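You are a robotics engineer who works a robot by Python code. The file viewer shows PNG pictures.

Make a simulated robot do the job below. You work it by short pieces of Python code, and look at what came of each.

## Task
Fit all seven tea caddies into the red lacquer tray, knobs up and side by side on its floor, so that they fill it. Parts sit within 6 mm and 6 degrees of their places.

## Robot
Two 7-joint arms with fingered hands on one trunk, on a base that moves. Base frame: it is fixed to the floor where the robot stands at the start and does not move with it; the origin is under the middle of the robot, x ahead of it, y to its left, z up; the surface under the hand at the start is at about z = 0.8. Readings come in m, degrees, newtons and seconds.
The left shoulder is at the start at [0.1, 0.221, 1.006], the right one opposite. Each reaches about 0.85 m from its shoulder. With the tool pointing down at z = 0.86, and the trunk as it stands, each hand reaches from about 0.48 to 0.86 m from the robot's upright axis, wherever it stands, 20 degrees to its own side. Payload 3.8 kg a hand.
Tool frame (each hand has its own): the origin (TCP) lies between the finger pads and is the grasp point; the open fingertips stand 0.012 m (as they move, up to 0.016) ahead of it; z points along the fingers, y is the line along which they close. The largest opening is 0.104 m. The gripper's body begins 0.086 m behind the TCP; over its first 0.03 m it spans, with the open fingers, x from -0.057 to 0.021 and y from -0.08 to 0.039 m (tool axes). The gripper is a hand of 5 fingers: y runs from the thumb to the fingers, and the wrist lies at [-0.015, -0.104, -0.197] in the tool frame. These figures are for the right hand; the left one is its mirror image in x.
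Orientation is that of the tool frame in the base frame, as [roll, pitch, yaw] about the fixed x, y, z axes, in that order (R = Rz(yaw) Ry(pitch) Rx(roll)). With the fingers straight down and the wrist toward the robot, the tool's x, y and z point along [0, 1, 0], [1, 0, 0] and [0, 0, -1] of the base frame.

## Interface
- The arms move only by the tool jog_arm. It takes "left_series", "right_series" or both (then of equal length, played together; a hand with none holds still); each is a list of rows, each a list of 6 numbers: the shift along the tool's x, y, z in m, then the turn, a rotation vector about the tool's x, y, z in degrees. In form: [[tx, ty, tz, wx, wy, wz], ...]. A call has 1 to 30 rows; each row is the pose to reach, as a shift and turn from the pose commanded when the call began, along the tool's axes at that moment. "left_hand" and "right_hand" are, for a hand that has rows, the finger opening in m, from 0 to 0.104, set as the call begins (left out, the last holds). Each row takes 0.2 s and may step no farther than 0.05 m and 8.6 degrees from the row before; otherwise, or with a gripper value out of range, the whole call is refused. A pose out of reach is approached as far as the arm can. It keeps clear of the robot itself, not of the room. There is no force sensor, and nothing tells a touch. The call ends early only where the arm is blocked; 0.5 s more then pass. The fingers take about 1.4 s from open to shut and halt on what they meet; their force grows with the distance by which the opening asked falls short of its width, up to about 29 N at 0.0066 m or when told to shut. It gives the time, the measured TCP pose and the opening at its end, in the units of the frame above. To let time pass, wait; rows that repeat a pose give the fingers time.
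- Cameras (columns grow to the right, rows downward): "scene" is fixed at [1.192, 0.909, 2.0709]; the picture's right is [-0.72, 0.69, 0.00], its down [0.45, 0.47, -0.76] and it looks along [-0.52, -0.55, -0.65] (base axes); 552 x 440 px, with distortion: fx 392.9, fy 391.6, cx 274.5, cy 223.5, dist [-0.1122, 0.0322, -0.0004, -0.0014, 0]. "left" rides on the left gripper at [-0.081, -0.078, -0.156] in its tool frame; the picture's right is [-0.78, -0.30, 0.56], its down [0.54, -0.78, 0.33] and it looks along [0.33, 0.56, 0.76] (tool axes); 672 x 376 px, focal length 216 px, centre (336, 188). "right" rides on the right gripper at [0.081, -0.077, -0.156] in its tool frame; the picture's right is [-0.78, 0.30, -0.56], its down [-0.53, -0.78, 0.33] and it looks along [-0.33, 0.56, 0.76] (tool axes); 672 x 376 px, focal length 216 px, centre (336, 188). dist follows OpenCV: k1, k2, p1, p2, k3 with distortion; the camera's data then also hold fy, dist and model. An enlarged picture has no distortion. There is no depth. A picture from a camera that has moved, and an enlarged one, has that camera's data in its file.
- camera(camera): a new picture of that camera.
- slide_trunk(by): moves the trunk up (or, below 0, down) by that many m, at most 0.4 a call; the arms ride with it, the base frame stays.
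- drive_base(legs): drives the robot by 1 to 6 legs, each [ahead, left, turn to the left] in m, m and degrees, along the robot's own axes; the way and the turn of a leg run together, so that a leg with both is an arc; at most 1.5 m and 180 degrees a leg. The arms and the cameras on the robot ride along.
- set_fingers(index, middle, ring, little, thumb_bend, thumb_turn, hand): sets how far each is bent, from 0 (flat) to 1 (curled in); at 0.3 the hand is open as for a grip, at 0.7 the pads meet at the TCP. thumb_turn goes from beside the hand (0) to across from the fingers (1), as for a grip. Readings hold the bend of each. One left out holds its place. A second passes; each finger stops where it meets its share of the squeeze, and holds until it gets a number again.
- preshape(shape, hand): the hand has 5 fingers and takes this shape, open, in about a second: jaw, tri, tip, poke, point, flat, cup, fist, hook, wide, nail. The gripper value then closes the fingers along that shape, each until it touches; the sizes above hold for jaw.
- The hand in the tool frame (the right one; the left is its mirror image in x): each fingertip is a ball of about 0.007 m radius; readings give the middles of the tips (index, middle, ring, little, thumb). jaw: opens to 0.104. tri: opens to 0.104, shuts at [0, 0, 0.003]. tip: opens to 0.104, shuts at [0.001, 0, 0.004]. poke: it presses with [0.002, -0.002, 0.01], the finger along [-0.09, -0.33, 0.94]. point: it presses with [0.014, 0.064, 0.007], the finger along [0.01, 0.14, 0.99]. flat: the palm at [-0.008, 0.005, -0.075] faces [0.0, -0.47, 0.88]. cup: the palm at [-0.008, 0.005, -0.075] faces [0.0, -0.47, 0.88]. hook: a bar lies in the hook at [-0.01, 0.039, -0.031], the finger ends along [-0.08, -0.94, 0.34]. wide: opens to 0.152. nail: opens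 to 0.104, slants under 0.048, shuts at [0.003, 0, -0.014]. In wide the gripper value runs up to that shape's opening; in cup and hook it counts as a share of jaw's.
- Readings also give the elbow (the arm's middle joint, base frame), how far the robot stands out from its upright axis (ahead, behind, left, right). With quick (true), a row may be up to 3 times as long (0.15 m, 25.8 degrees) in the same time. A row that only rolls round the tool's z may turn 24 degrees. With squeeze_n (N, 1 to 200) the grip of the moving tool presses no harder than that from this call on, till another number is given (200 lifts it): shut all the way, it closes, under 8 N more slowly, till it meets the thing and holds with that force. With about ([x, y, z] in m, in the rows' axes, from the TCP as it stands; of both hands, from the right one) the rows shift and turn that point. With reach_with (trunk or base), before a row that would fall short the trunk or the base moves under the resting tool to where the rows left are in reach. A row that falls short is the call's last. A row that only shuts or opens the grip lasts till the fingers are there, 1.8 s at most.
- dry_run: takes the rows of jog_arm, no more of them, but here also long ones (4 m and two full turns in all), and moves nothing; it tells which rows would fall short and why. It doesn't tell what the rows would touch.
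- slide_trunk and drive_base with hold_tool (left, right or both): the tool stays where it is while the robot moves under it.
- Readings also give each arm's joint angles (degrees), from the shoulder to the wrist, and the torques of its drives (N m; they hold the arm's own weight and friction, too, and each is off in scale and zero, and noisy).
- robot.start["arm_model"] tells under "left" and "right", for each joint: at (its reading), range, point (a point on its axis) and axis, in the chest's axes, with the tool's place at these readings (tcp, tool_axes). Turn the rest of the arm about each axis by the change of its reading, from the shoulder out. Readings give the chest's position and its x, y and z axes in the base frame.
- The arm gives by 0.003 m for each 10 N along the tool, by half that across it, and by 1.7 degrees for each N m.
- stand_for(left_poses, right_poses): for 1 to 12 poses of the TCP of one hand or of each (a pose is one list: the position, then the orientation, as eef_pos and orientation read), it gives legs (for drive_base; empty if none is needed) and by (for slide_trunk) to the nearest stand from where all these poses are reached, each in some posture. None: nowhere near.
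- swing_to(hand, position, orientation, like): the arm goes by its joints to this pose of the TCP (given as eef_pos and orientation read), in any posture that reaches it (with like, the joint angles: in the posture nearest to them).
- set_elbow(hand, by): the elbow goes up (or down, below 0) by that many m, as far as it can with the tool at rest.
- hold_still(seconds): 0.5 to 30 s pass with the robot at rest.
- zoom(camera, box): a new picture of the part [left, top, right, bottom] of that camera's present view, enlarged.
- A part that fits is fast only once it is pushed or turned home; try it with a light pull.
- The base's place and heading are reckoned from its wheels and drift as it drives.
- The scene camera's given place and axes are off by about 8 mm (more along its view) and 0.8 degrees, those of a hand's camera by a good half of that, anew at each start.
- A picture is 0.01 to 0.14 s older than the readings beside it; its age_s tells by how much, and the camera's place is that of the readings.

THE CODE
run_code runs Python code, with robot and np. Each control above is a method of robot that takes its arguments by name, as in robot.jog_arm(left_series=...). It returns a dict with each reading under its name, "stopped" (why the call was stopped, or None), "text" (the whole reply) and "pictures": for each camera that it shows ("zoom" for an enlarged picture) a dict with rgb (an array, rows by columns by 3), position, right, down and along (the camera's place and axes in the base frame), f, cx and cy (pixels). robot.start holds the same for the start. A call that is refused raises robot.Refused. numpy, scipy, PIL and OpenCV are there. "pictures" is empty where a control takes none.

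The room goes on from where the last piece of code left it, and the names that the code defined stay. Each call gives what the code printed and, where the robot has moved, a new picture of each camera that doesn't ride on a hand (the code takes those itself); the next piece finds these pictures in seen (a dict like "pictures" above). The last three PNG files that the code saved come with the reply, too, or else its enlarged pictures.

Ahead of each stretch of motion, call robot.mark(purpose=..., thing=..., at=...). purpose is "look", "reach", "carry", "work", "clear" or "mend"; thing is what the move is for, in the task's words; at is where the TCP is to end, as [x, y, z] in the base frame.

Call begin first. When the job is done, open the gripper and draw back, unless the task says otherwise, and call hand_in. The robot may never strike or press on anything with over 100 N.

Request:
begin()

```text
The code runs in /workdir/runs/start0.
clock: 0.0
left_eef_pos: [0.3239, 0.4727, 1.096]
left_orientation: [180.0, 0.1, 90.0]
left_gripper_width: 0.1038
left_shape: jaw
left_bend: [0.3, 0.3, 0.3, 0.3, 0.3, 0.97]
left_fingertips: [[-0.0061, 0.058, 0.0027], [0.0114, 0.0585, 0.0041], [0.0275, 0.0603, -0.0004], [0.0425, 0.0571, -0.0191], [0.0003, -0.0593, 0.0021]]
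left_joint angles: [-35.6, 79.7, 117.9, 108.8, 99.5, -115.2, 10.7]
left_joint torques: [2.26, 7.25, 4.33, -0.53, -0.13, 0.79, 0.01]
left_elbow: [0.0704, 0.5133, 1.0007]
right_eef_pos: [0.4927, 0.0663, 1.1088]
right_orientation: [179.9, -0.1, 90.0]
right_gripper_width: 0.1039
right_shape: jaw
right_bend: [0.3, 0.3, 0.3, 0.3, 0.3, 0.97]
right_fingertips: [[0.0061, 0.0572, 0.003], [-0.0117, 0.0599, 0.005], [-0.0291, 0.059, -0.0002], [-0.0428, 0.0564, -0.0188], [-0.0001, -0.0587, 0.0018]]
right_joint angles: [133.9, 8.0, -65.2, 85.4, -104.3, 111.6, -107.9]
right_joint torques: [11.75, 1.61, 5.59, -2.04, -0.7, -0.24, -0.13]
right_elbow: [0.3568, -0.2329, 1.1427]
trunk travel left (down, up): [-0.104, 0.353]
robot x, y, heading: [-0.0014, 0.0018, 0.3]
stands out: [0.569, 0.316, 0.571, 0.305]
chest position: [0.0639, -0.0006, 1.019]
chest axes: [[0.9481, 0.0, -0.3181], [0.0, 1.0, -0.0001], [0.3181, 0.0001, 0.9481]]
at 0 s; pictures: scene
```

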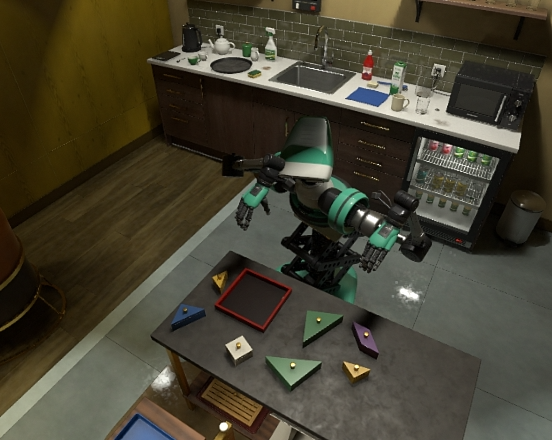

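```python
from PIL import Image
import json, cv2
print(robot.start.keys())
print({k:v for k,v in robot.start['pictures']['scene'].items() if k!='rgb'})
z=robot.zoom(camera='scene', box=[150,240,400,420])
print({k:v for k,v in z['pictures']['zoom'].items() if k!='rgb'}, z['pictures']['zoom']['rgb'].shape)
Image.fromarray(z['pictures']['zoom']['rgb']).save('z0.png')
L=robot.camera(camera='left'); R=robot.camera(camera='right')
Image.fromarray(L['pictures']['left']['rgb']).save('l0.png')
Image.fromarray(R['pictures']['right']['rgb']).save('r0.png')
print(R['text'])
print({k:v for k,v in R['pictures']['right'].items() if k!='rgb'})
print(robot.start['arm_model'])
```

```text
dict_keys(['stopped', 'text', 'clock', 'left_eef_pos', 'left_orientation', 'left_gripper_width', 'left_shape', 'left_bend', 'left_fingertips', 'left_joint angles', 'left_joint torques', 'left_elbow', 'right_eef_pos', 'right_orientation', 'right_gripper_width', 'right_shape', 'right_bend', 'right_fingertips', 'right_joint angles', 'right_joint torques', 'right_elbow', 'trunk travel left (down, up)', 'robot x, y, heading', 'stands out', 'chest position', 'chest axes', 'pictures', 'arm_model'])
{'position': array([1.192 , 0.909 , 2.0709]), 'right': array([-0.7229,  0.6909,  0.    ]), 'down': array([ 0.4519,  0.4728, -0.7564]), 'along': array([-0.5226, -0.5468, -0.6541]), 'f': 392.9, 'cx': 274.5, 'cy': 223.5, 'fy': 391.6, 'dist': array([-0.1122,  0.0322, -0.0004, -0.0014,  0.    ]), 'model': 'radial', 'age_s': 0.117}
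{'position': array([1.192 , 0.909 , 2.0709]), 'right': array([-0.7229,  0.6909,  0.    ]), 'down': array([ 0.4519,  0.4728, -0.7564]), 'along': array([-0.5226, -0.5468, -0.6541]), 'f': 833.8, 'cx': 274.1, 'cy': -14.1, 'age_s': 0.117} (443, 552, 3)
taken
{'position': array([0.4151, 0.145 , 1.2644]), 'right': array([ 0.2956, -0.7768,  0.5562]), 'down': array([-0.7764, -0.5345, -0.3339]), 'along': array([ 0.5566, -0.3332, -0.7611]), 'f': 215.6, 'cx': 336.0, 'cy': 188.0, 'age_s': 0.117}
{'left': {'at': [-35.62, 79.71, 117.91, 108.8, 99.5, -115.17, 10.68], 'range': [[-66.0, 170.0], [-23.0, 147.0], [-147.0, 147.0], [2.0, 144.0], [-164.0, 164.0], [-115.0, 115.0], [-172.0, 172.0]], 'point': [[0.0396, 0.1519, 0.0002], [0.0396, 0.221, 0.0002], [0.0305, 0.3072, -0.0125], [0.013, 0.5129, -0.0132], [0.0273, 0.5244, 0.0943], [0.0613, 0.487, 0.3115], [0.1066, 0.4869, 0.2804]], 'axis': [[0.0, -1.0, -0.0001], [0.8131, 0.0001, -0.5822], [0.104, -0.9839, 0.1451], [0.9866, 0.0836, -0.14], [-0.1524, 0.1678, -0.974], [-0.1056, -0.9826, -0.1528], [-0.8246, 0.0006, 0.5658]], 'slides': [False, False, False, False, False, False, False], 'tcp': [0.223, 0.4718, 0.1578], 'tool_axes': [[0.0007, 1.0, -0.0001], [0.9481, -0.0007, 0.318], [0.318, -0.0003, -0.9481]]}, 'right': {'at': [133.87, 7.98, -65.21, 85.4, -104.34, 111.58, -107.87], 'range': [[-66.0, 170.0], [-23.0, 147.0], [-147.0, 147.0], [2.0, 144.0], [-164.0, 164.0], [-115.0, 115.0], [-172.0, 172.0]], 'point': [[0.0397, -0.1522, 0.0002], [0.0397, -0.2212, 0.0001], [0.1022, -0.2334, 0.0603], [0.2422, -0.2352, 0.2122], [0.2488, -0.1486, 0.278], [0.2171, 0.0488, 0.377], [0.2625, 0.0488, 0.3458]], 'axis': [[0.0, -1.0, -0.0001], [0.6933, 0.0001, -0.7207], [0.7137, -0.1389, 0.6865], [-0.6713, -0.4154, 0.6138], [-0.142, 0.8849, 0.4436], [-0.5385, 0.307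, -0.7848], [0.8246, 0.0002, -0.5657]], 'slides': [False, False, False, False, False, False, False], 'tcp': [0.3789, 0.0638, 0.2232], 'tool_axes': [[-0.0001, 1.0, 0.0002], [0.9481, 0.0, 0.3181], [0.3181, 0.0002, -0.9481]]}}
at 0 s; pictures: z0.png, l0.png, r0.png
```

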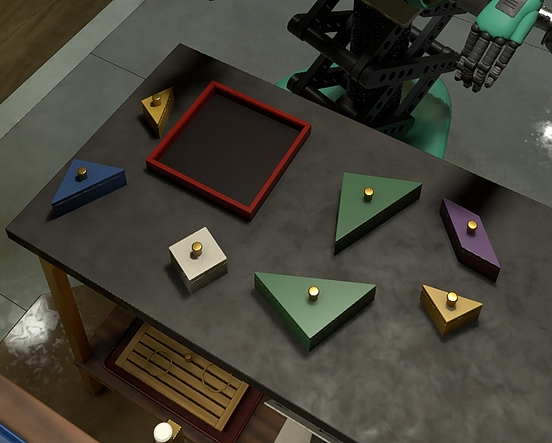

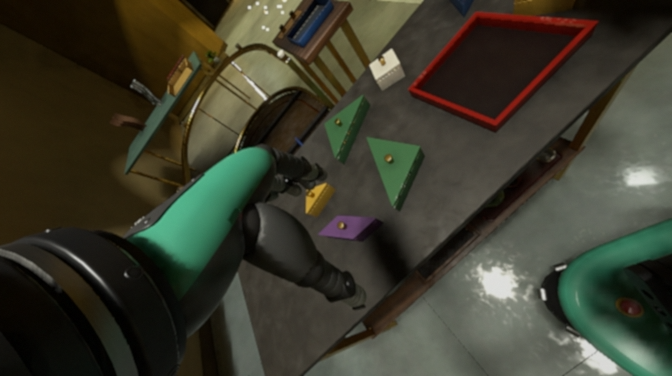

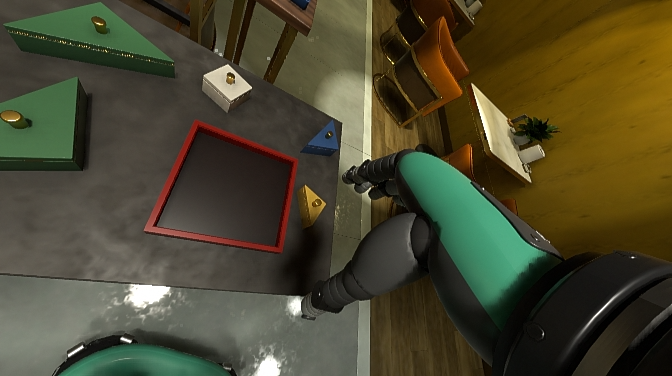

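```python
P={}
def Z(name,cam,box,scale=2):
    r=robot.zoom(camera=cam,box=box); p=r['pictures']['zoom']; P[name]=p
    im=Image.fromarray(p['rgb']); 
    if scale!=1: im=im.resize((im.width*scale,im.height*scale),Image.BICUBIC)
    im.save(name+'.png'); print(name,p['rgb'].shape,p['f'],p['cx'],p['cy']); return p
Z('s_tray','scene',[205,255,300,335])
Z('s_blue','scene',[160,290,262,372])
Z('s_green','scene',[258,305,362,393])
```

```text
s_tray (443, 552, 3) 2130.4 396.5 -171.5
s_blue (443, 552, 3) 2026.9 610.7 -345.4
s_green (443, 552, 3) 1877.4 100.7 -392.9
at 0 s; pictures: s_tray.png, s_blue.png, s_green.png
```

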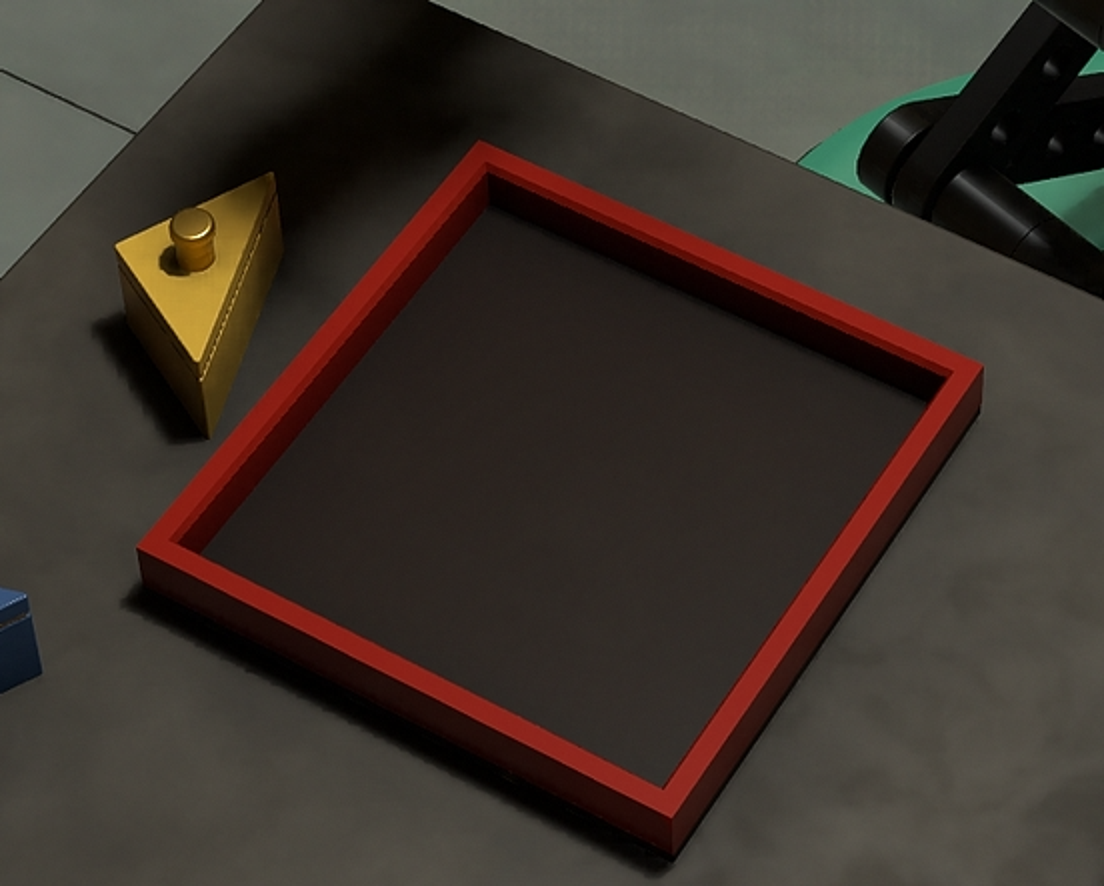

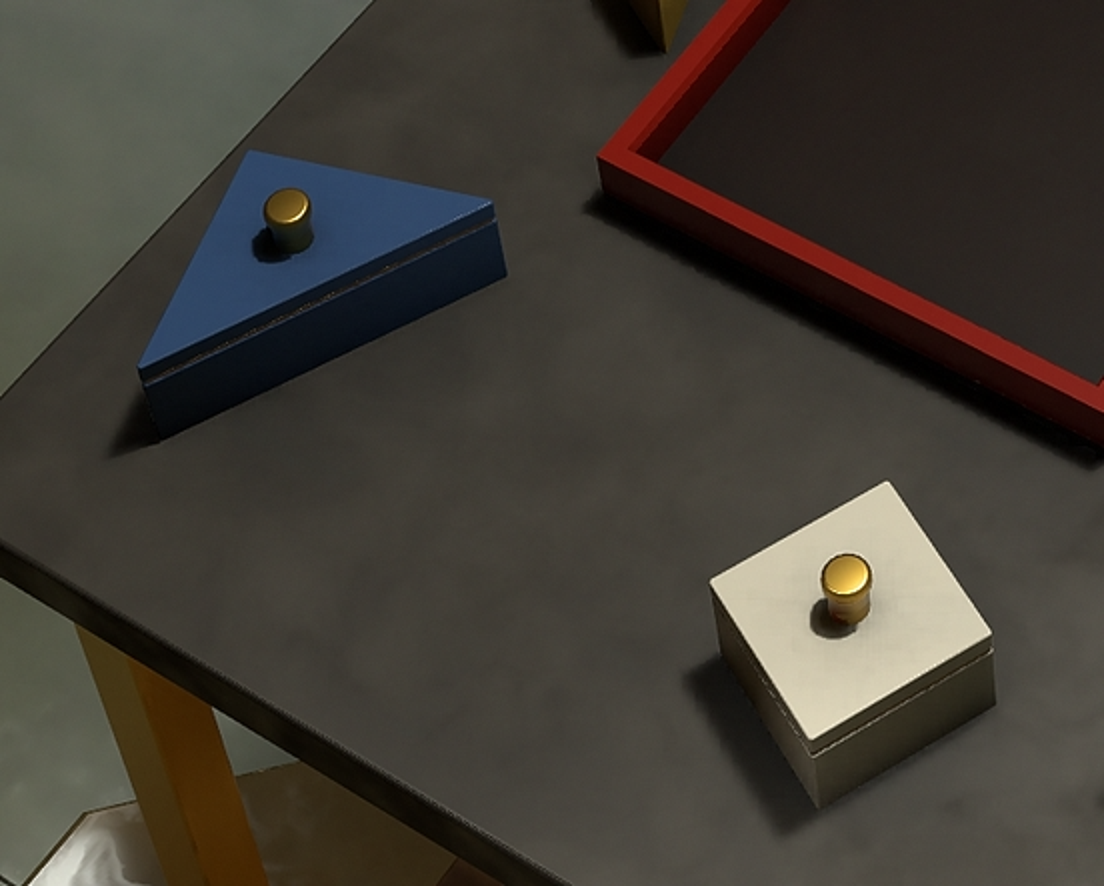

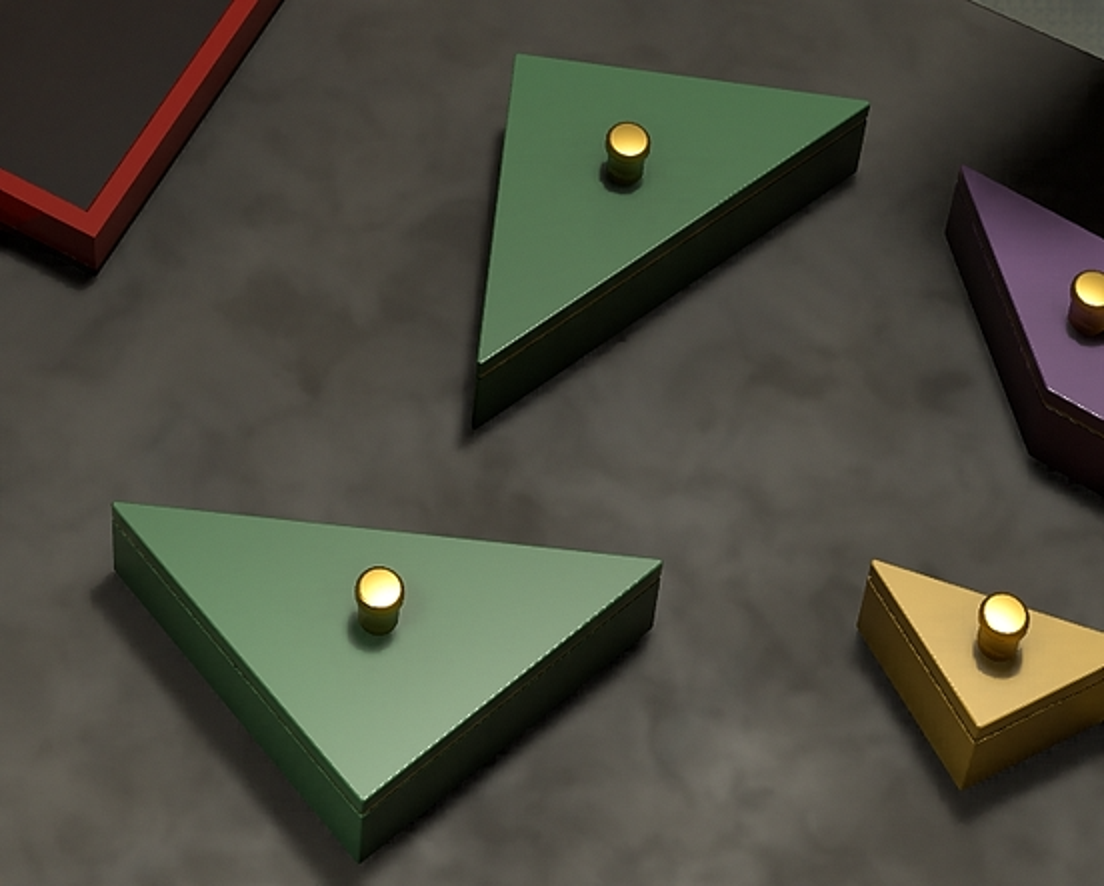

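```python
Z('s_purple','scene',[322,315,402,390])
Z('r_tray','right',[130,100,350,265])
Z('r_blue','right',[190,55,360,245])
```

```text
s_purple (443, 552, 3) 2170.5 -221.1 -511.7
r_tray (376, 672, 3) 491.2 554.8 200.5
r_blue (376, 672, 3) 426.6 456.7 263.2
at 0 s; pictures: s_purple.png, r_tray.png, r_blue.png
```

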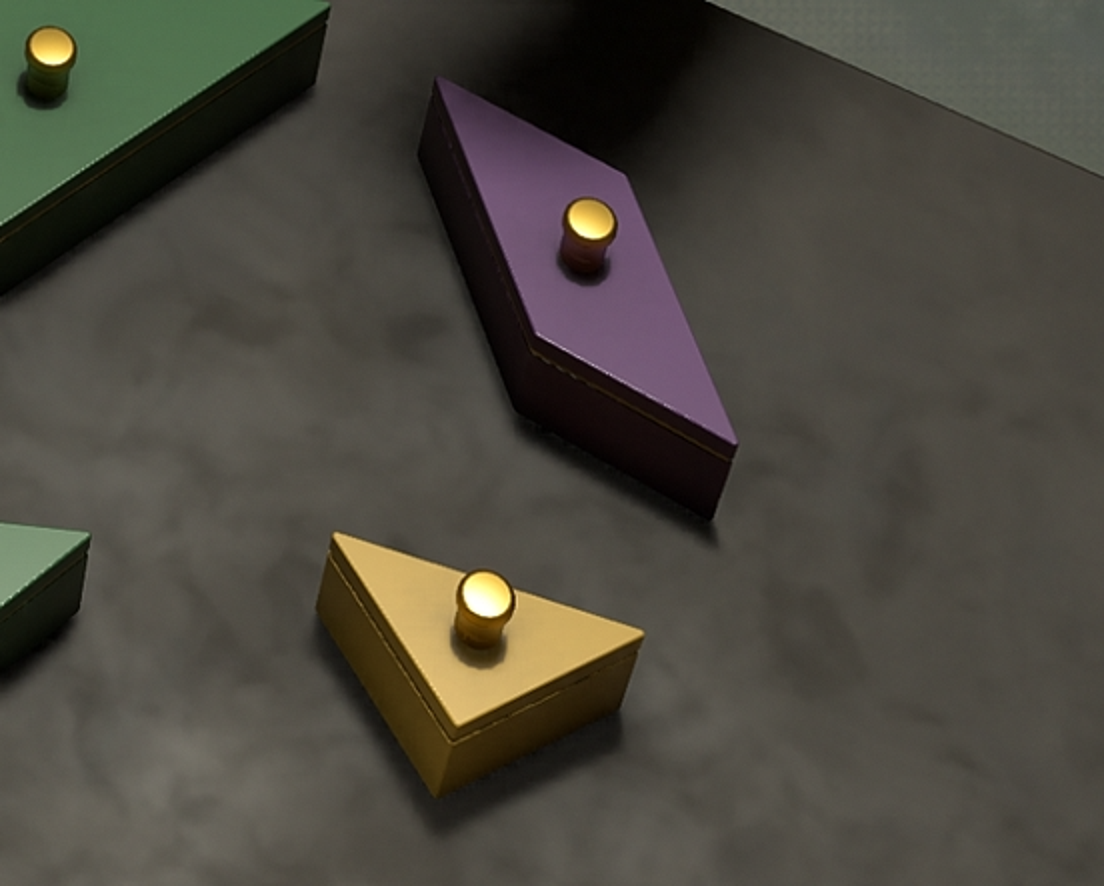

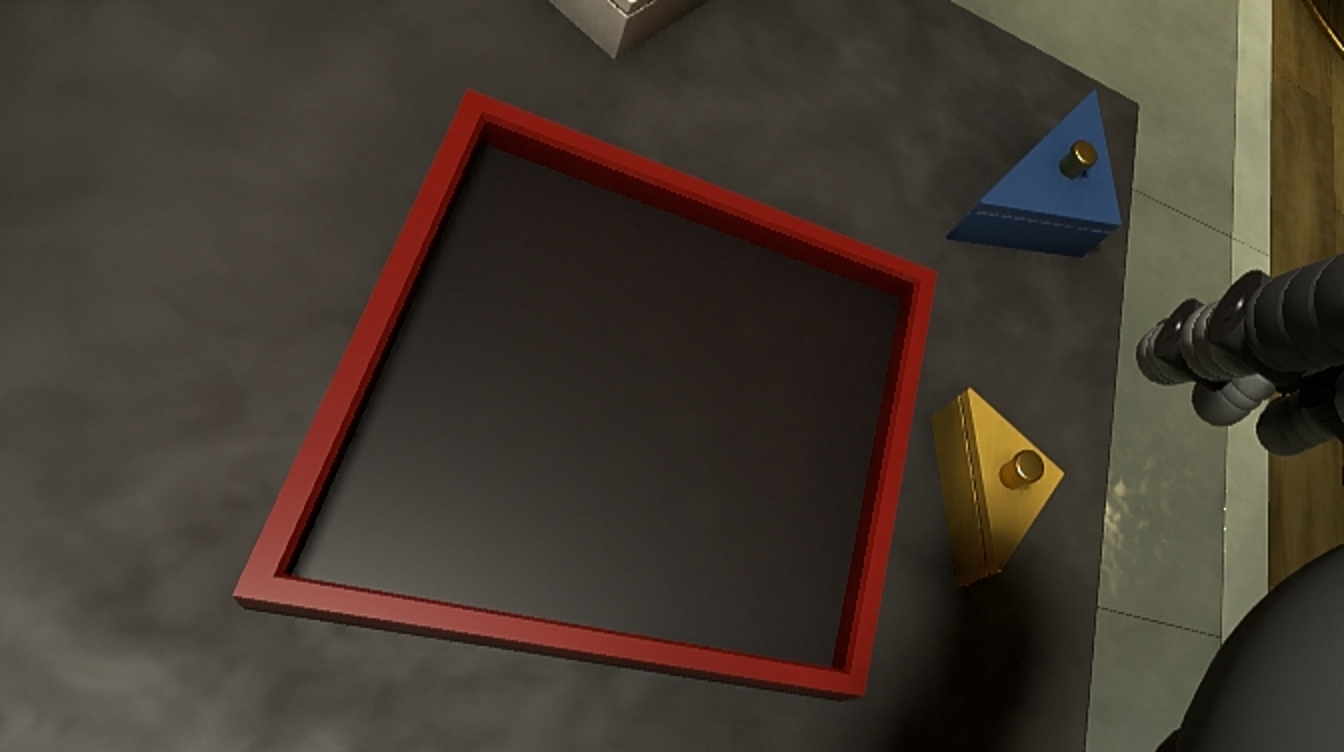

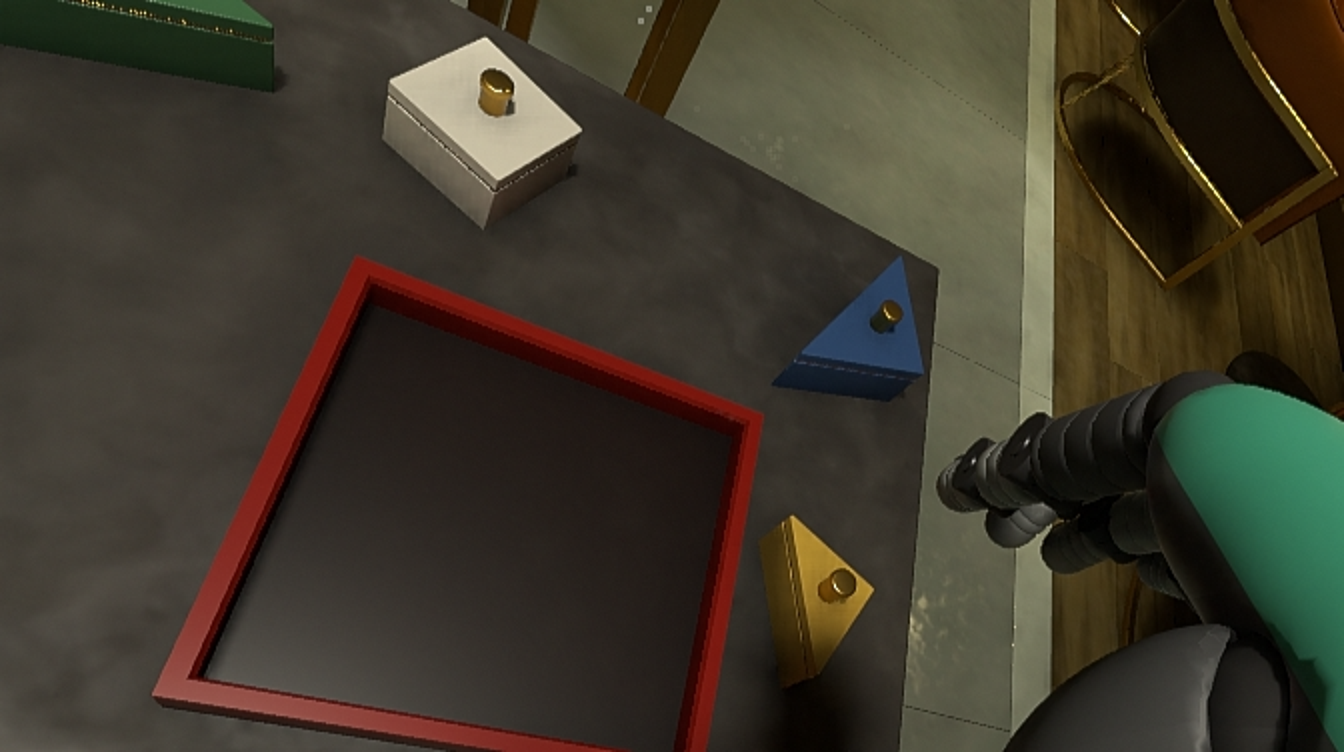

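```python
Z('r_green','right',[0,0,260,180])
Z('l_green','left',[290,80,440,250])
Z('l_tray','left',[360,0,610,140])
```

```text
r_green (376, 672, 3) 450.3 701.9 392.7
l_green (376, 672, 3) 476.8 271.9 238.9
l_tray (376, 672, 3) 579.0 -64.2 504.9
at 0 s; pictures: r_green.png, l_green.png, l_tray.png
```

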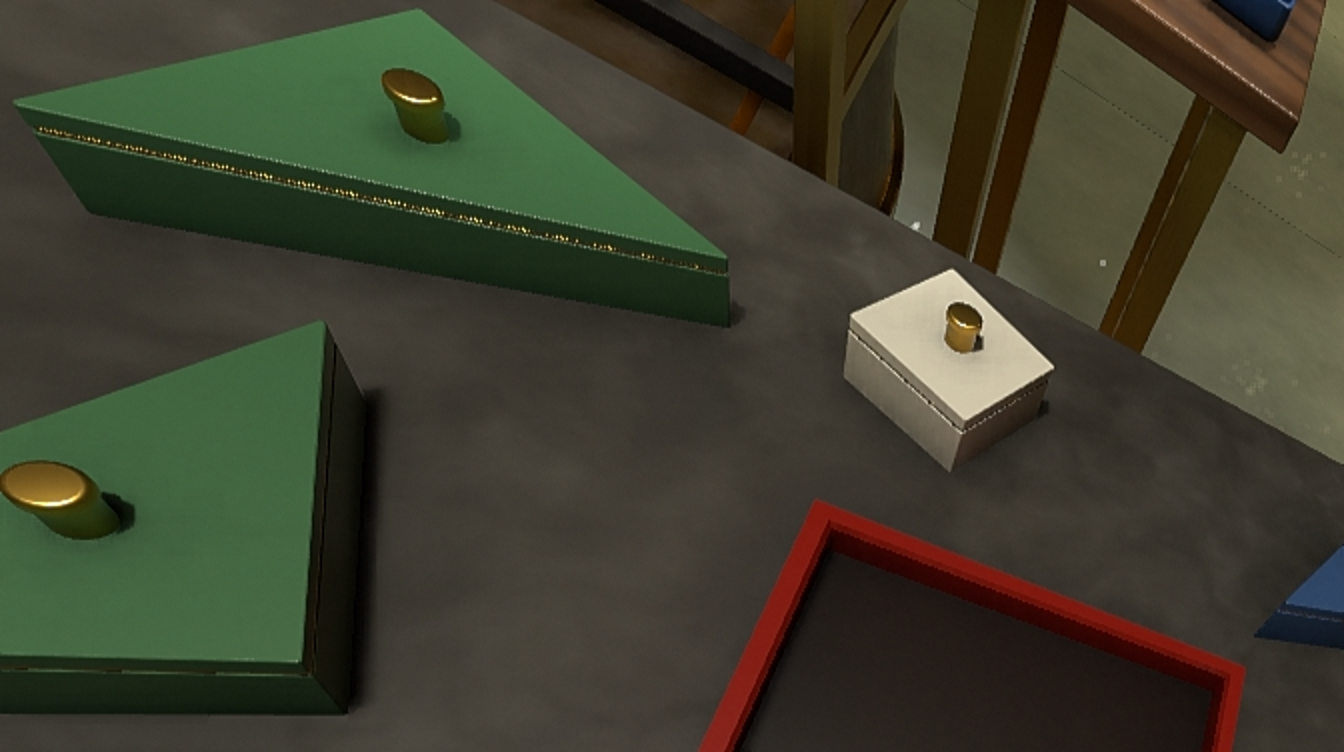

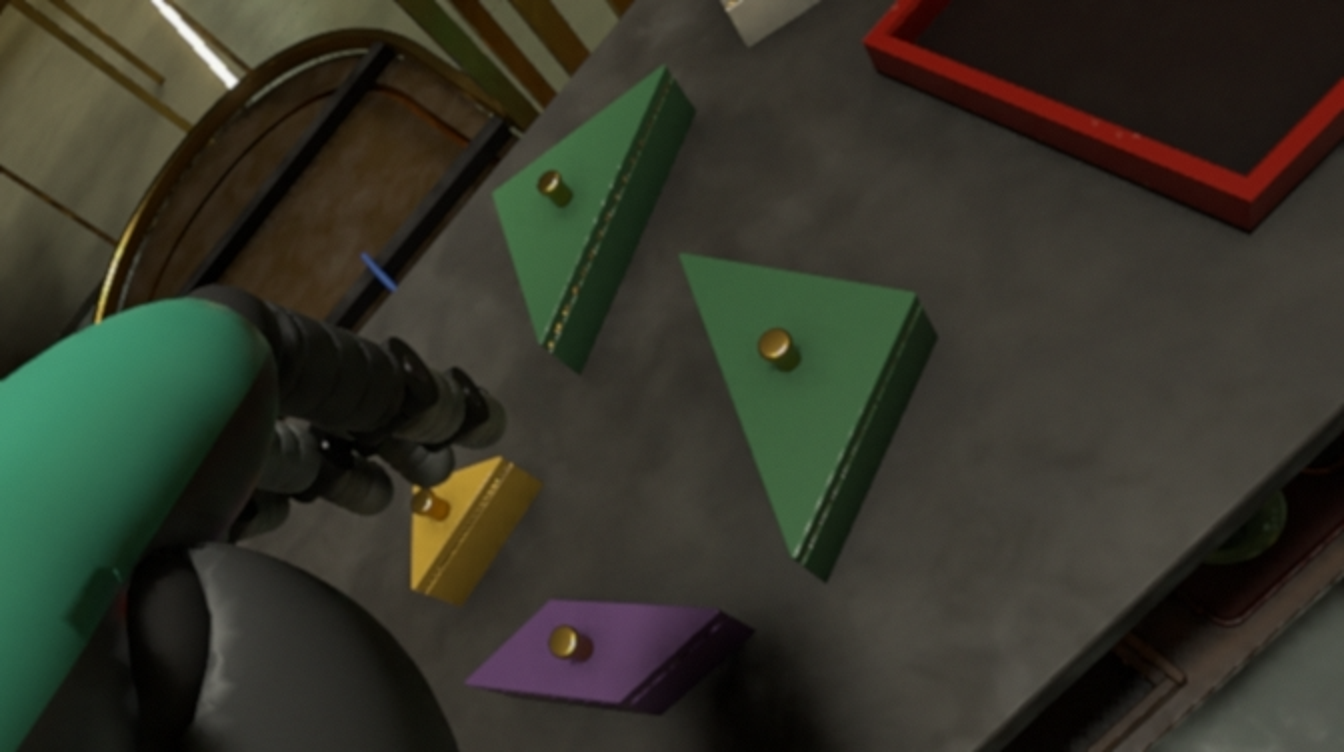

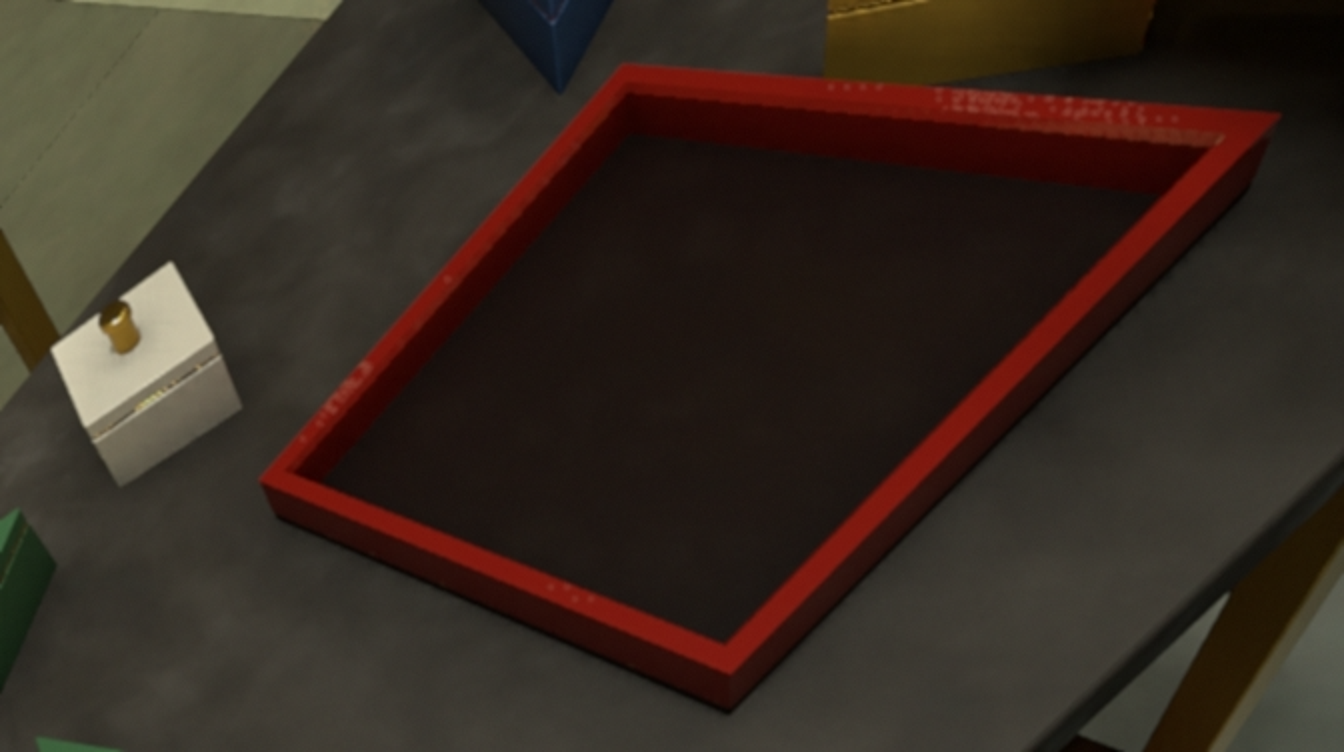

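```python
from scipy.optimize import least_squares
from scipy.spatial.transform import Rotation as Rot
np.set_printoptions(precision=4,suppress=True,linewidth=150)
obs={
's_tray':{'T1':(480,140),'T2':(984,366),'T3':(675,817),'T4':(137,548),'YA0':(115,245),'YA1':(273,172),'YA2':(200,364),'YAk':(192,224),'YA2b':(208,438),'T3b':(675,855),'T2b':(980,411)},
's_blue':{'W1':(888,481),'W2':(993,634),'W3':(812,741),'W4':(709,582),'B0':(249,150),'B1':(494,202),'B2':(138,368),'Bk':(287,205),'Wk':(846,574),'W3b':(819,808),'W2b':(997,704),'B1b':(507,275),'B2b':(160,439)},
's_green':{'GA0':(517,54),'GA1':(869,101),'GA2':(480,363),'GB0':(362,800),'GB1':(113,502),'GB2':(662,561),'GAk':(628,139),'GBk':(380,587),'GB0b':(360,862),'GA2b':(473,428)},
's_purple':{'YB0':(457,726),'YB1':(335,532),'YB2':(645,632),'P1':(438,77),'P2':(626,174),'P3':(738,443),'P4':(535,333),'Pk':(590,218),'YBk':(486,593),'YB0b':(436,797),'P3b':(711,521)},
'r_tray':{'T3':(470,89),'T4':(937,271),'T1':(865,696),'T2':(233,596),'B0':(1120,225),'B1':(980,202),'B2':(1096,90),'YA0':(1064,473),'YA1':(1001,570),'YA2':(969,387),'YAk':(1029,465),'Bk':(1084,153),'B1b':(946,238),'YA2b':(932,420)},
'r_green':{'W1':(962,421),'W2':(849,316),'W3':(952,268),'W4':(1054,367),'GA0':(303,661),'GA2':(323,320),'GB0':(420,9),'GB1':(727,257),'GB2':(14,102),'GAk':(48,484),'GBk':(412,84),'Wk':(964,315),'W2b':(844,376),'GA2b':(365,400)},
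'l_green':{'GA0':(915,293),'GA1':(793,556),'GA2':(680,254),'GB0':(493,193),'GB1':(664,66),'GB2':(540,343),'YB1':(499,457),'YB2':(412,588),'P1':(720,610),'P2':(623,702),'P3':(467,684),'P4':(550,600),'GAk':(774,344),'GBk':(549,182),'Pk':(563,641)},
'l_tray':{'T3':(260,481),'T4':(621,64),'T1':(1281,114),'T2':(733,676),'W1':(214,339),'W2':(87,428),'W3':(52,349),'W4':(171,262),'W2b':(120,486),'T2b':(731,711),'T3b':(277,516),'B1b':(560,93)},
}
def camR(p): return np.array([p['right'],p['down'],p['along']]).T
def orth(M):
    u,s,v=np.linalg.svd(M); return u@v
def proj(p,X,d=np.zeros(6)):
    R=orth(camR(p))@Rot.from_rotvec(d[3:]).as_matrix(); c=np.array(p['position'])+orth(camR(p))@d[:3]
    q=(np.atleast_2d(X)-c)@R
    return np.c_[p['f']*q[:,0]/q[:,2]+p['cx'],p['f']*q[:,1]/q[:,2]+p['cy']]
def ray(p,uv,d=np.zeros(6)):
    R=orth(camR(p))@Rot.from_rotvec(d[3:]).as_matrix(); c=np.array(p['position'])+orth(camR(p))@d[:3]
    v=R@np.array([(uv[0]-p['cx'])/p['f'],(uv[1]-p['cy'])/p['f'],1]); return c,v/np.linalg.norm(v)
def onz(p,uv,z,d=np.zeros(6)):
    c,v=ray(p,uv,d); return c+v*(z-c[2])/v[2]
names=sorted({k for o in obs.values() for k in o if not k.endswith('b')})
def zof(k,zs):
    if k[0]=='T': return zs[3] if k.endswith('b') else zs[2]
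    if k.endswith('b'): return zs[0]
    if k.endswith('k'): return zs[4]
    return zs[1]
x0=[]
for k in names:
    for n,o in obs.items():
        if k in o: x0+=list(onz(P[n],np.array(o[k])/2,0.83)[:2]); break
x0=np.r_[np.zeros(18),[0.8,0.84,0.82,0.8,0.86],x0]
def res(x):
    D={'s':x[:6],'r':x[6:12],'l':x[12:18]}; zs=x[18:23]; xy=x[23:].reshape(-1,2); r=[]
    for n,o in obs.items():
        for k,uv in o.items():
            X=np.r_[xy[names.index(k.rstrip('b'))],zof(k,zs)]
            r+=list((proj(P[n],X,D[n[0]])[0]-np.array(uv)/2)/0.7)
    r+=list(x[:3]/np.array([.005,.005,.008]))+list(x[3:6]/np.radians(.5))
    for i in (6,12): r+=list(x[i:i+3]/.003)+list(x[i+3:i+6]/np.radians(.3))
    return np.array(r)
s=least_squares(res,x0); x=s.x
print(np.sqrt(np.mean(s.fun**2)),np.abs(s.fun).max())
for i in (0,6,12): print(x[i:i+3],np.degrees(x[i+3:i+6]))
print('z',x[18:23])
pts={k:x[23:].reshape(-1,2)[i] for i,k in enumerate(names)}
for k in names: print(k,pts[k])
for grp in (['T1','T2','T3','T4'],['W1','W2','W3','W4'],['GA0','GA1','GA2'],['GB0','GB1','GB2'],['B0','B1','B2'],['YA0','YA1','YA2'],['YB0','YB1','YB2'],['P1','P2','P3','P4']):
    q=np.array([pts[k] for k in grp]); e=np.roll(q,-1,0)-q
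    print(grp,np.linalg.norm(e,axis=1),np.degrees(np.arctan2(e[:,1],e[:,0])),q.mean(0))
print(np.sqrt(np.diag(np.linalg.inv(s.jac.T@s.jac)))[:27])
```

```text
0.70225342290253 2.3500099460424706
[-0.0036  0.0069  0.0027] [-0.6514 -0.3254 -0.1812]
[-0.0012 -0.0033  0.0011] [-0.1029 -0.091  -0.3716]
[ 0.0018  0.0014 -0.0053] [0.282  0.2232 0.2458]
z [0.804  0.8486 0.833  0.8084 0.8682]
B0 [0.833  0.0015]
B1 [0.7815 0.0818]
B2 [0.913  0.0537]
Bk [0.8423 0.046 ]
GA0 [0.505  0.3518]
GA1 [0.4227 0.4605]
GA2 [0.6134 0.435 ]
GAk [0.5135 0.4161]
GB0 [0.7591 0.5203]
GB1 [0.7469 0.3846]
GB2 [0.6232 0.5318]
GBk [0.7094 0.4787]
P1 [0.4191 0.5031]
P2 [0.4041 0.5672]
P3 [0.4575 0.6481]
P4 [0.4719 0.5828]
Pk [0.4383 0.5751]
T1 [0.5244 0.0174]
T2 [0.4611 0.2288]
T3 [0.6719 0.292 ]
T4 [0.7365 0.0813]
W1 [0.7508 0.2687]
W2 [0.7628 0.3363]
W3 [0.8306 0.3248]
W4 [0.8193 0.2569]
Wk [0.7908 0.2966]
YA0 [ 0.6651 -0.0249]
YA1 [ 0.6003 -0.013 ]
YA2 [0.6762 0.0406]
YAk [0.6469 0.0016]
YB0 [0.591  0.6446]
YB1 [0.5697 0.5822]
YB2 [0.528 0.665]
YBk [0.5625 0.6298]
['T1', 'T2', 'T3', 'T4'] [0.2207 0.22   0.2203 0.2215] [ 106.6628   16.6742  -72.9532 -163.237 ] [0.5985 0.1549]
['W1', 'W2', 'W3', 'W4'] [0.0686 0.0687 0.0688 0.0695] [ 79.9507  -9.6083 -99.4481 170.2495] [0.7909 0.2967]
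['GA0', 'GA1', 'GA2'] [0.1363 0.1924 0.1367] [ 127.1422   -7.6067 -142.4949] [0.5137 0.4158]
['GB0', 'GB1', 'GB2'] [0.1362 0.1923 0.1364] [-95.1299 130.0482  -4.8325] [0.7097 0.4789]
['B0', 'B1', 'B2'] [0.0954 0.1344 0.0955] [ 122.6835  -12.078  -146.8951] [0.8425 0.0457]
['YA0', 'YA1', 'YA2'] [0.0659 0.0929 0.0664] [169.6157  35.1908 -99.6156] [0.6472 0.0009]
['YB0', 'YB1', 'YB2'] [0.0659 0.0927 0.0662] [-108.8896  116.6898  -18.0251] [0.5629 0.6306]
['P1', 'P2', 'P3', 'P4'] [0.0658 0.0969 0.0669 0.0956] [ 103.1059   56.6305  -77.5293 -123.5651] [0.4381 0.5753]
[0.0036 0.0029 0.0073 0.0016 0.0024 0.0023 0.0022 0.0022 0.0021 0.0024 0.0019 0.0024 0.0022 0.0023 0.0021 0.002  0.002  0.0024 0.0036 0.0034 0.0035
 0.0036 0.0033 0.0035 0.003  0.0032 0.0027]
at 0 s; pictures: none, as the robot has not moved
```

```python
def boxat(cam_p,X,w,h):
    uv=proj(cam_p,X)[0]; return [uv[0]-w/2,uv[1]-h/2,uv[0]+w/2,uv[1]+h/2]
r0=R['pictures']['right']
Z('r_c3','right',[150,110,262,173])
Z('r_c4','right',[235,140,347,203])
Z('r_w','right',[172,55,284,118])
```

```text
r_c3 (376, 672, 3) 1286.6 1111.9 465.5
r_c4 (376, 672, 3) 1286.6 604.6 286.5
r_w (376, 672, 3) 1286.6 980.6 793.8
at 0 s; pictures: r_c3.png, r_c4.png, r_w.png
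```

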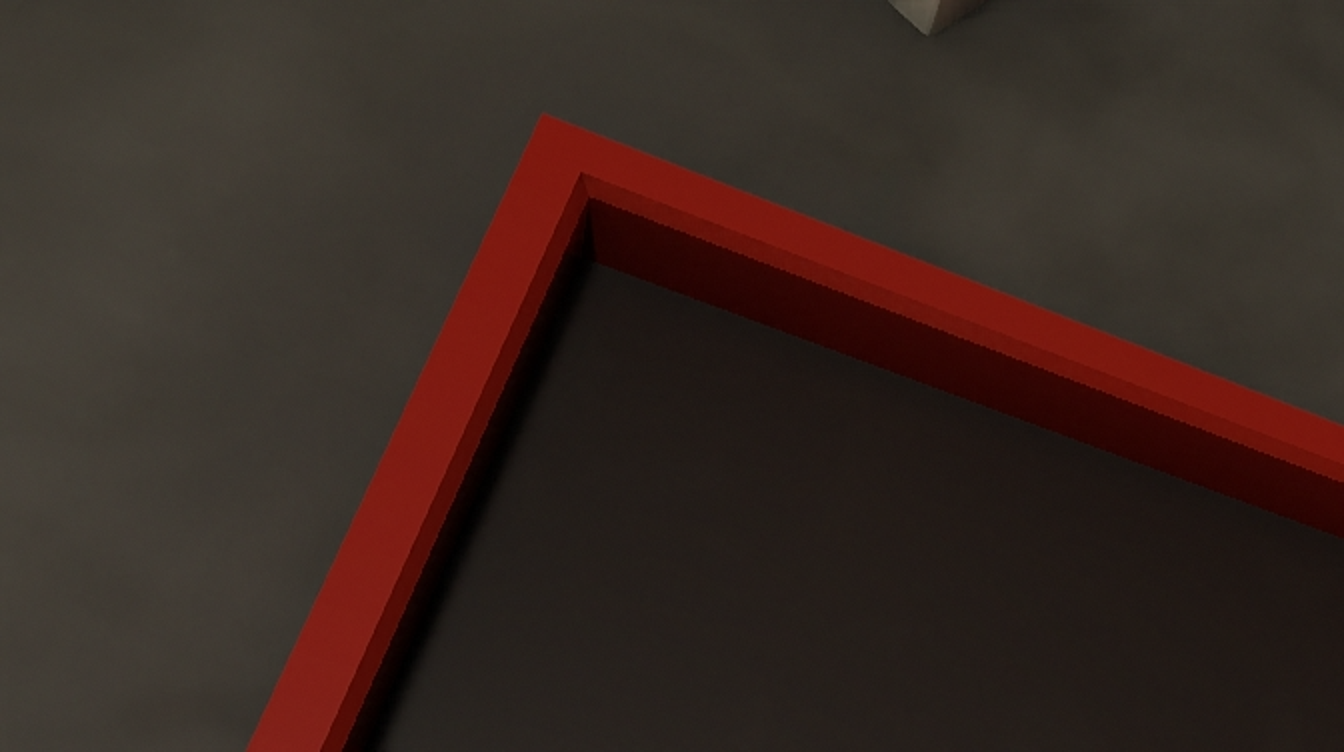

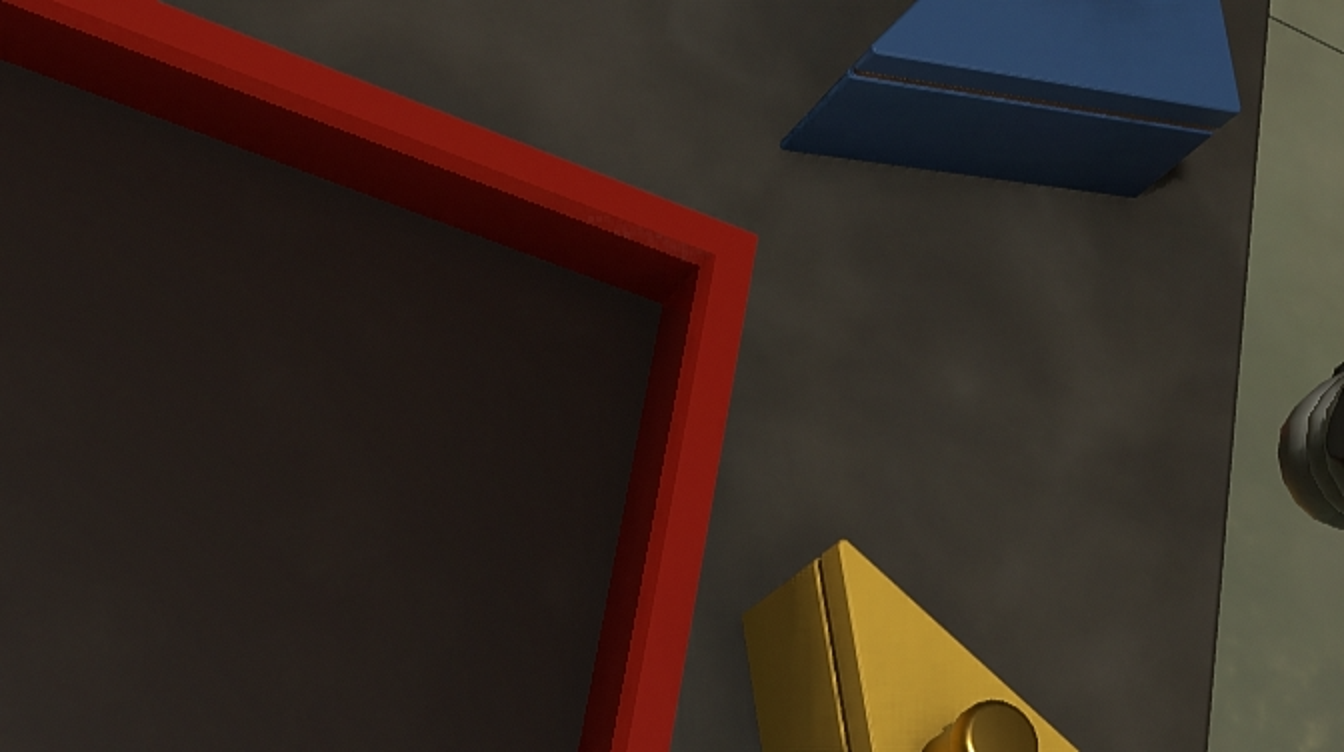

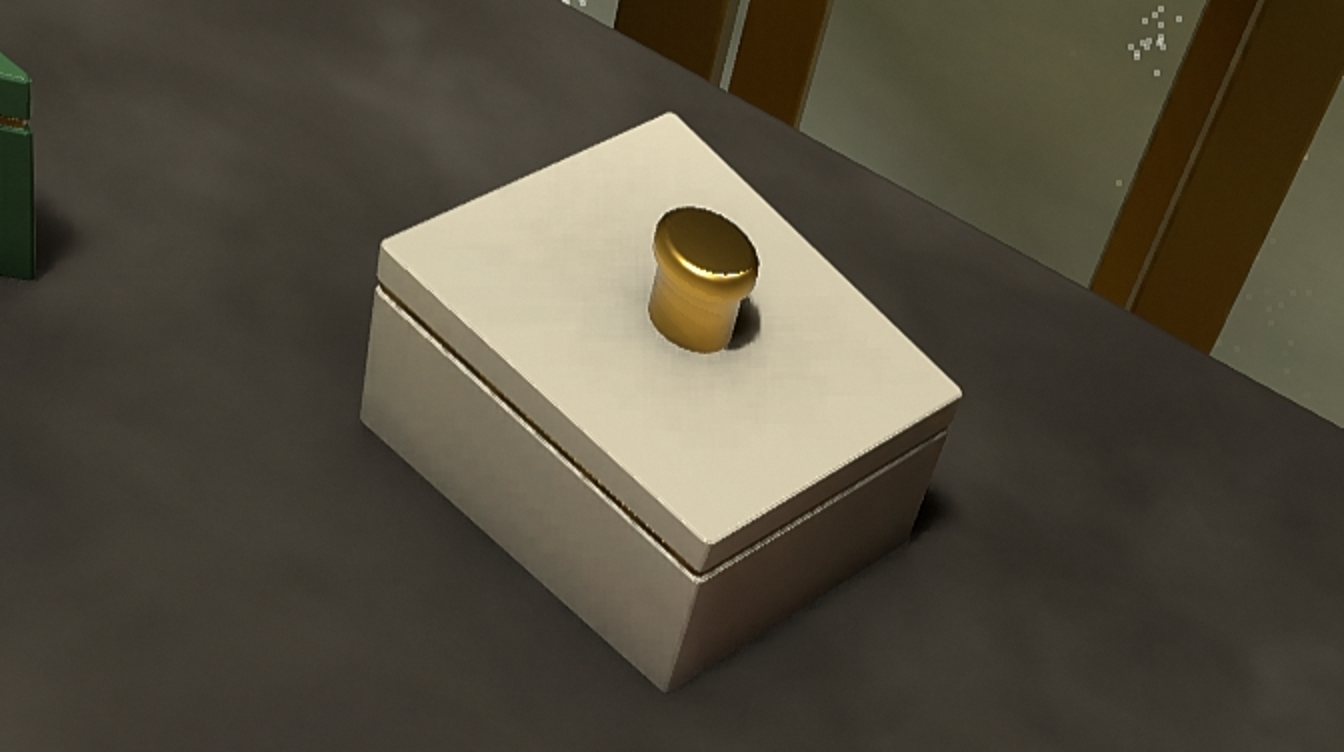

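```python
Dr=x[6:12]; Ds=x[:6]; Dl=x[12:18]
Tc=np.mean([pts[k] for k in ('T1','T2','T3','T4')],0); Ta=np.radians(16.8)
def toT(p): 
    q=np.array(p[:2])-Tc; return np.array([np.cos(Ta)*q[0]+np.sin(Ta)*q[1],-np.sin(Ta)*q[0]+np.cos(Ta)*q[1]])
def diag(p,uv,sx,sy,d):
    def f(v):
        q=np.array([sx*v[0],sy*v[0]]); X=np.r_[Tc+np.array([[np.cos(Ta),-np.sin(Ta)],[np.sin(Ta),np.cos(Ta)]])@q,v[1]]
        return proj(p,X,d)[0]-np.array(uv)/2
    s=least_squares(f,[.1,.82]); return s.x
for uv in [(544,113),(583,173),(590,198),(596,261)]: print(diag(P['r_c3'],uv,1,1,Dr), toT(onz(P['r_c3'],np.array(uv)/2,0.833,Dr)))
for uv in [(757,235),(716,255),(698,266),(662,303)]: print(diag(P['r_c4'],uv,1,-1,Dr), toT(onz(P['r_c4'],np.array(uv)/2,0.833,Dr)))
for uv in [(480,140),(486,162),(489,173),(490,208)]: print(diag(P['s_tray'],uv,-1,-1,Ds))
# knob overlay
im=cv2.resize(P['r_w']['rgb'],None,fx=2,fy=2,interpolation=cv2.INTER_CUBIC)
th=np.linspace(0,2*np.pi,60)
for r_,z_,c in ((0.007,0.8486,(255,0,0)),(0.008,0.8646,(0,255,0)),(0.0065,0.8686,(0,0,255))):
    uv=proj(P['r_w'],np.c_[pts['Wk'][0]+r_*np.cos(th),pts['Wk'][1]+r_*np.sin(th),z_+0*th],Dr)*2
    cv2.polylines(im,[np.int32(uv*16)],True,c,1,cv2.LINE_AA,4)
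Image.fromarray(im[150:420,560:860]).resize((900,810)).save('k.png')
```

```text
[0.1098 0.8347] [0.1109 0.11  ]
[0.1017 0.8345] [0.1027 0.1019]
[0.0999 0.831 ] [0.0986 0.0997]
[0.0974 0.8171] [0.0877 0.0955]
[0.1109 0.8322] [ 0.1104 -0.1107]
[0.1034 0.8313] [ 0.1023 -0.1028]
[0.1009 0.829 ] [ 0.0984 -0.0996]
[0.1008 0.8107] [ 0.0873 -0.0937]
[0.1082 0.8371]
[0.1005 0.8362]
[0.0967 0.8358]
[0.0994 0.8114]
at 0 s; pictures: k.png
```

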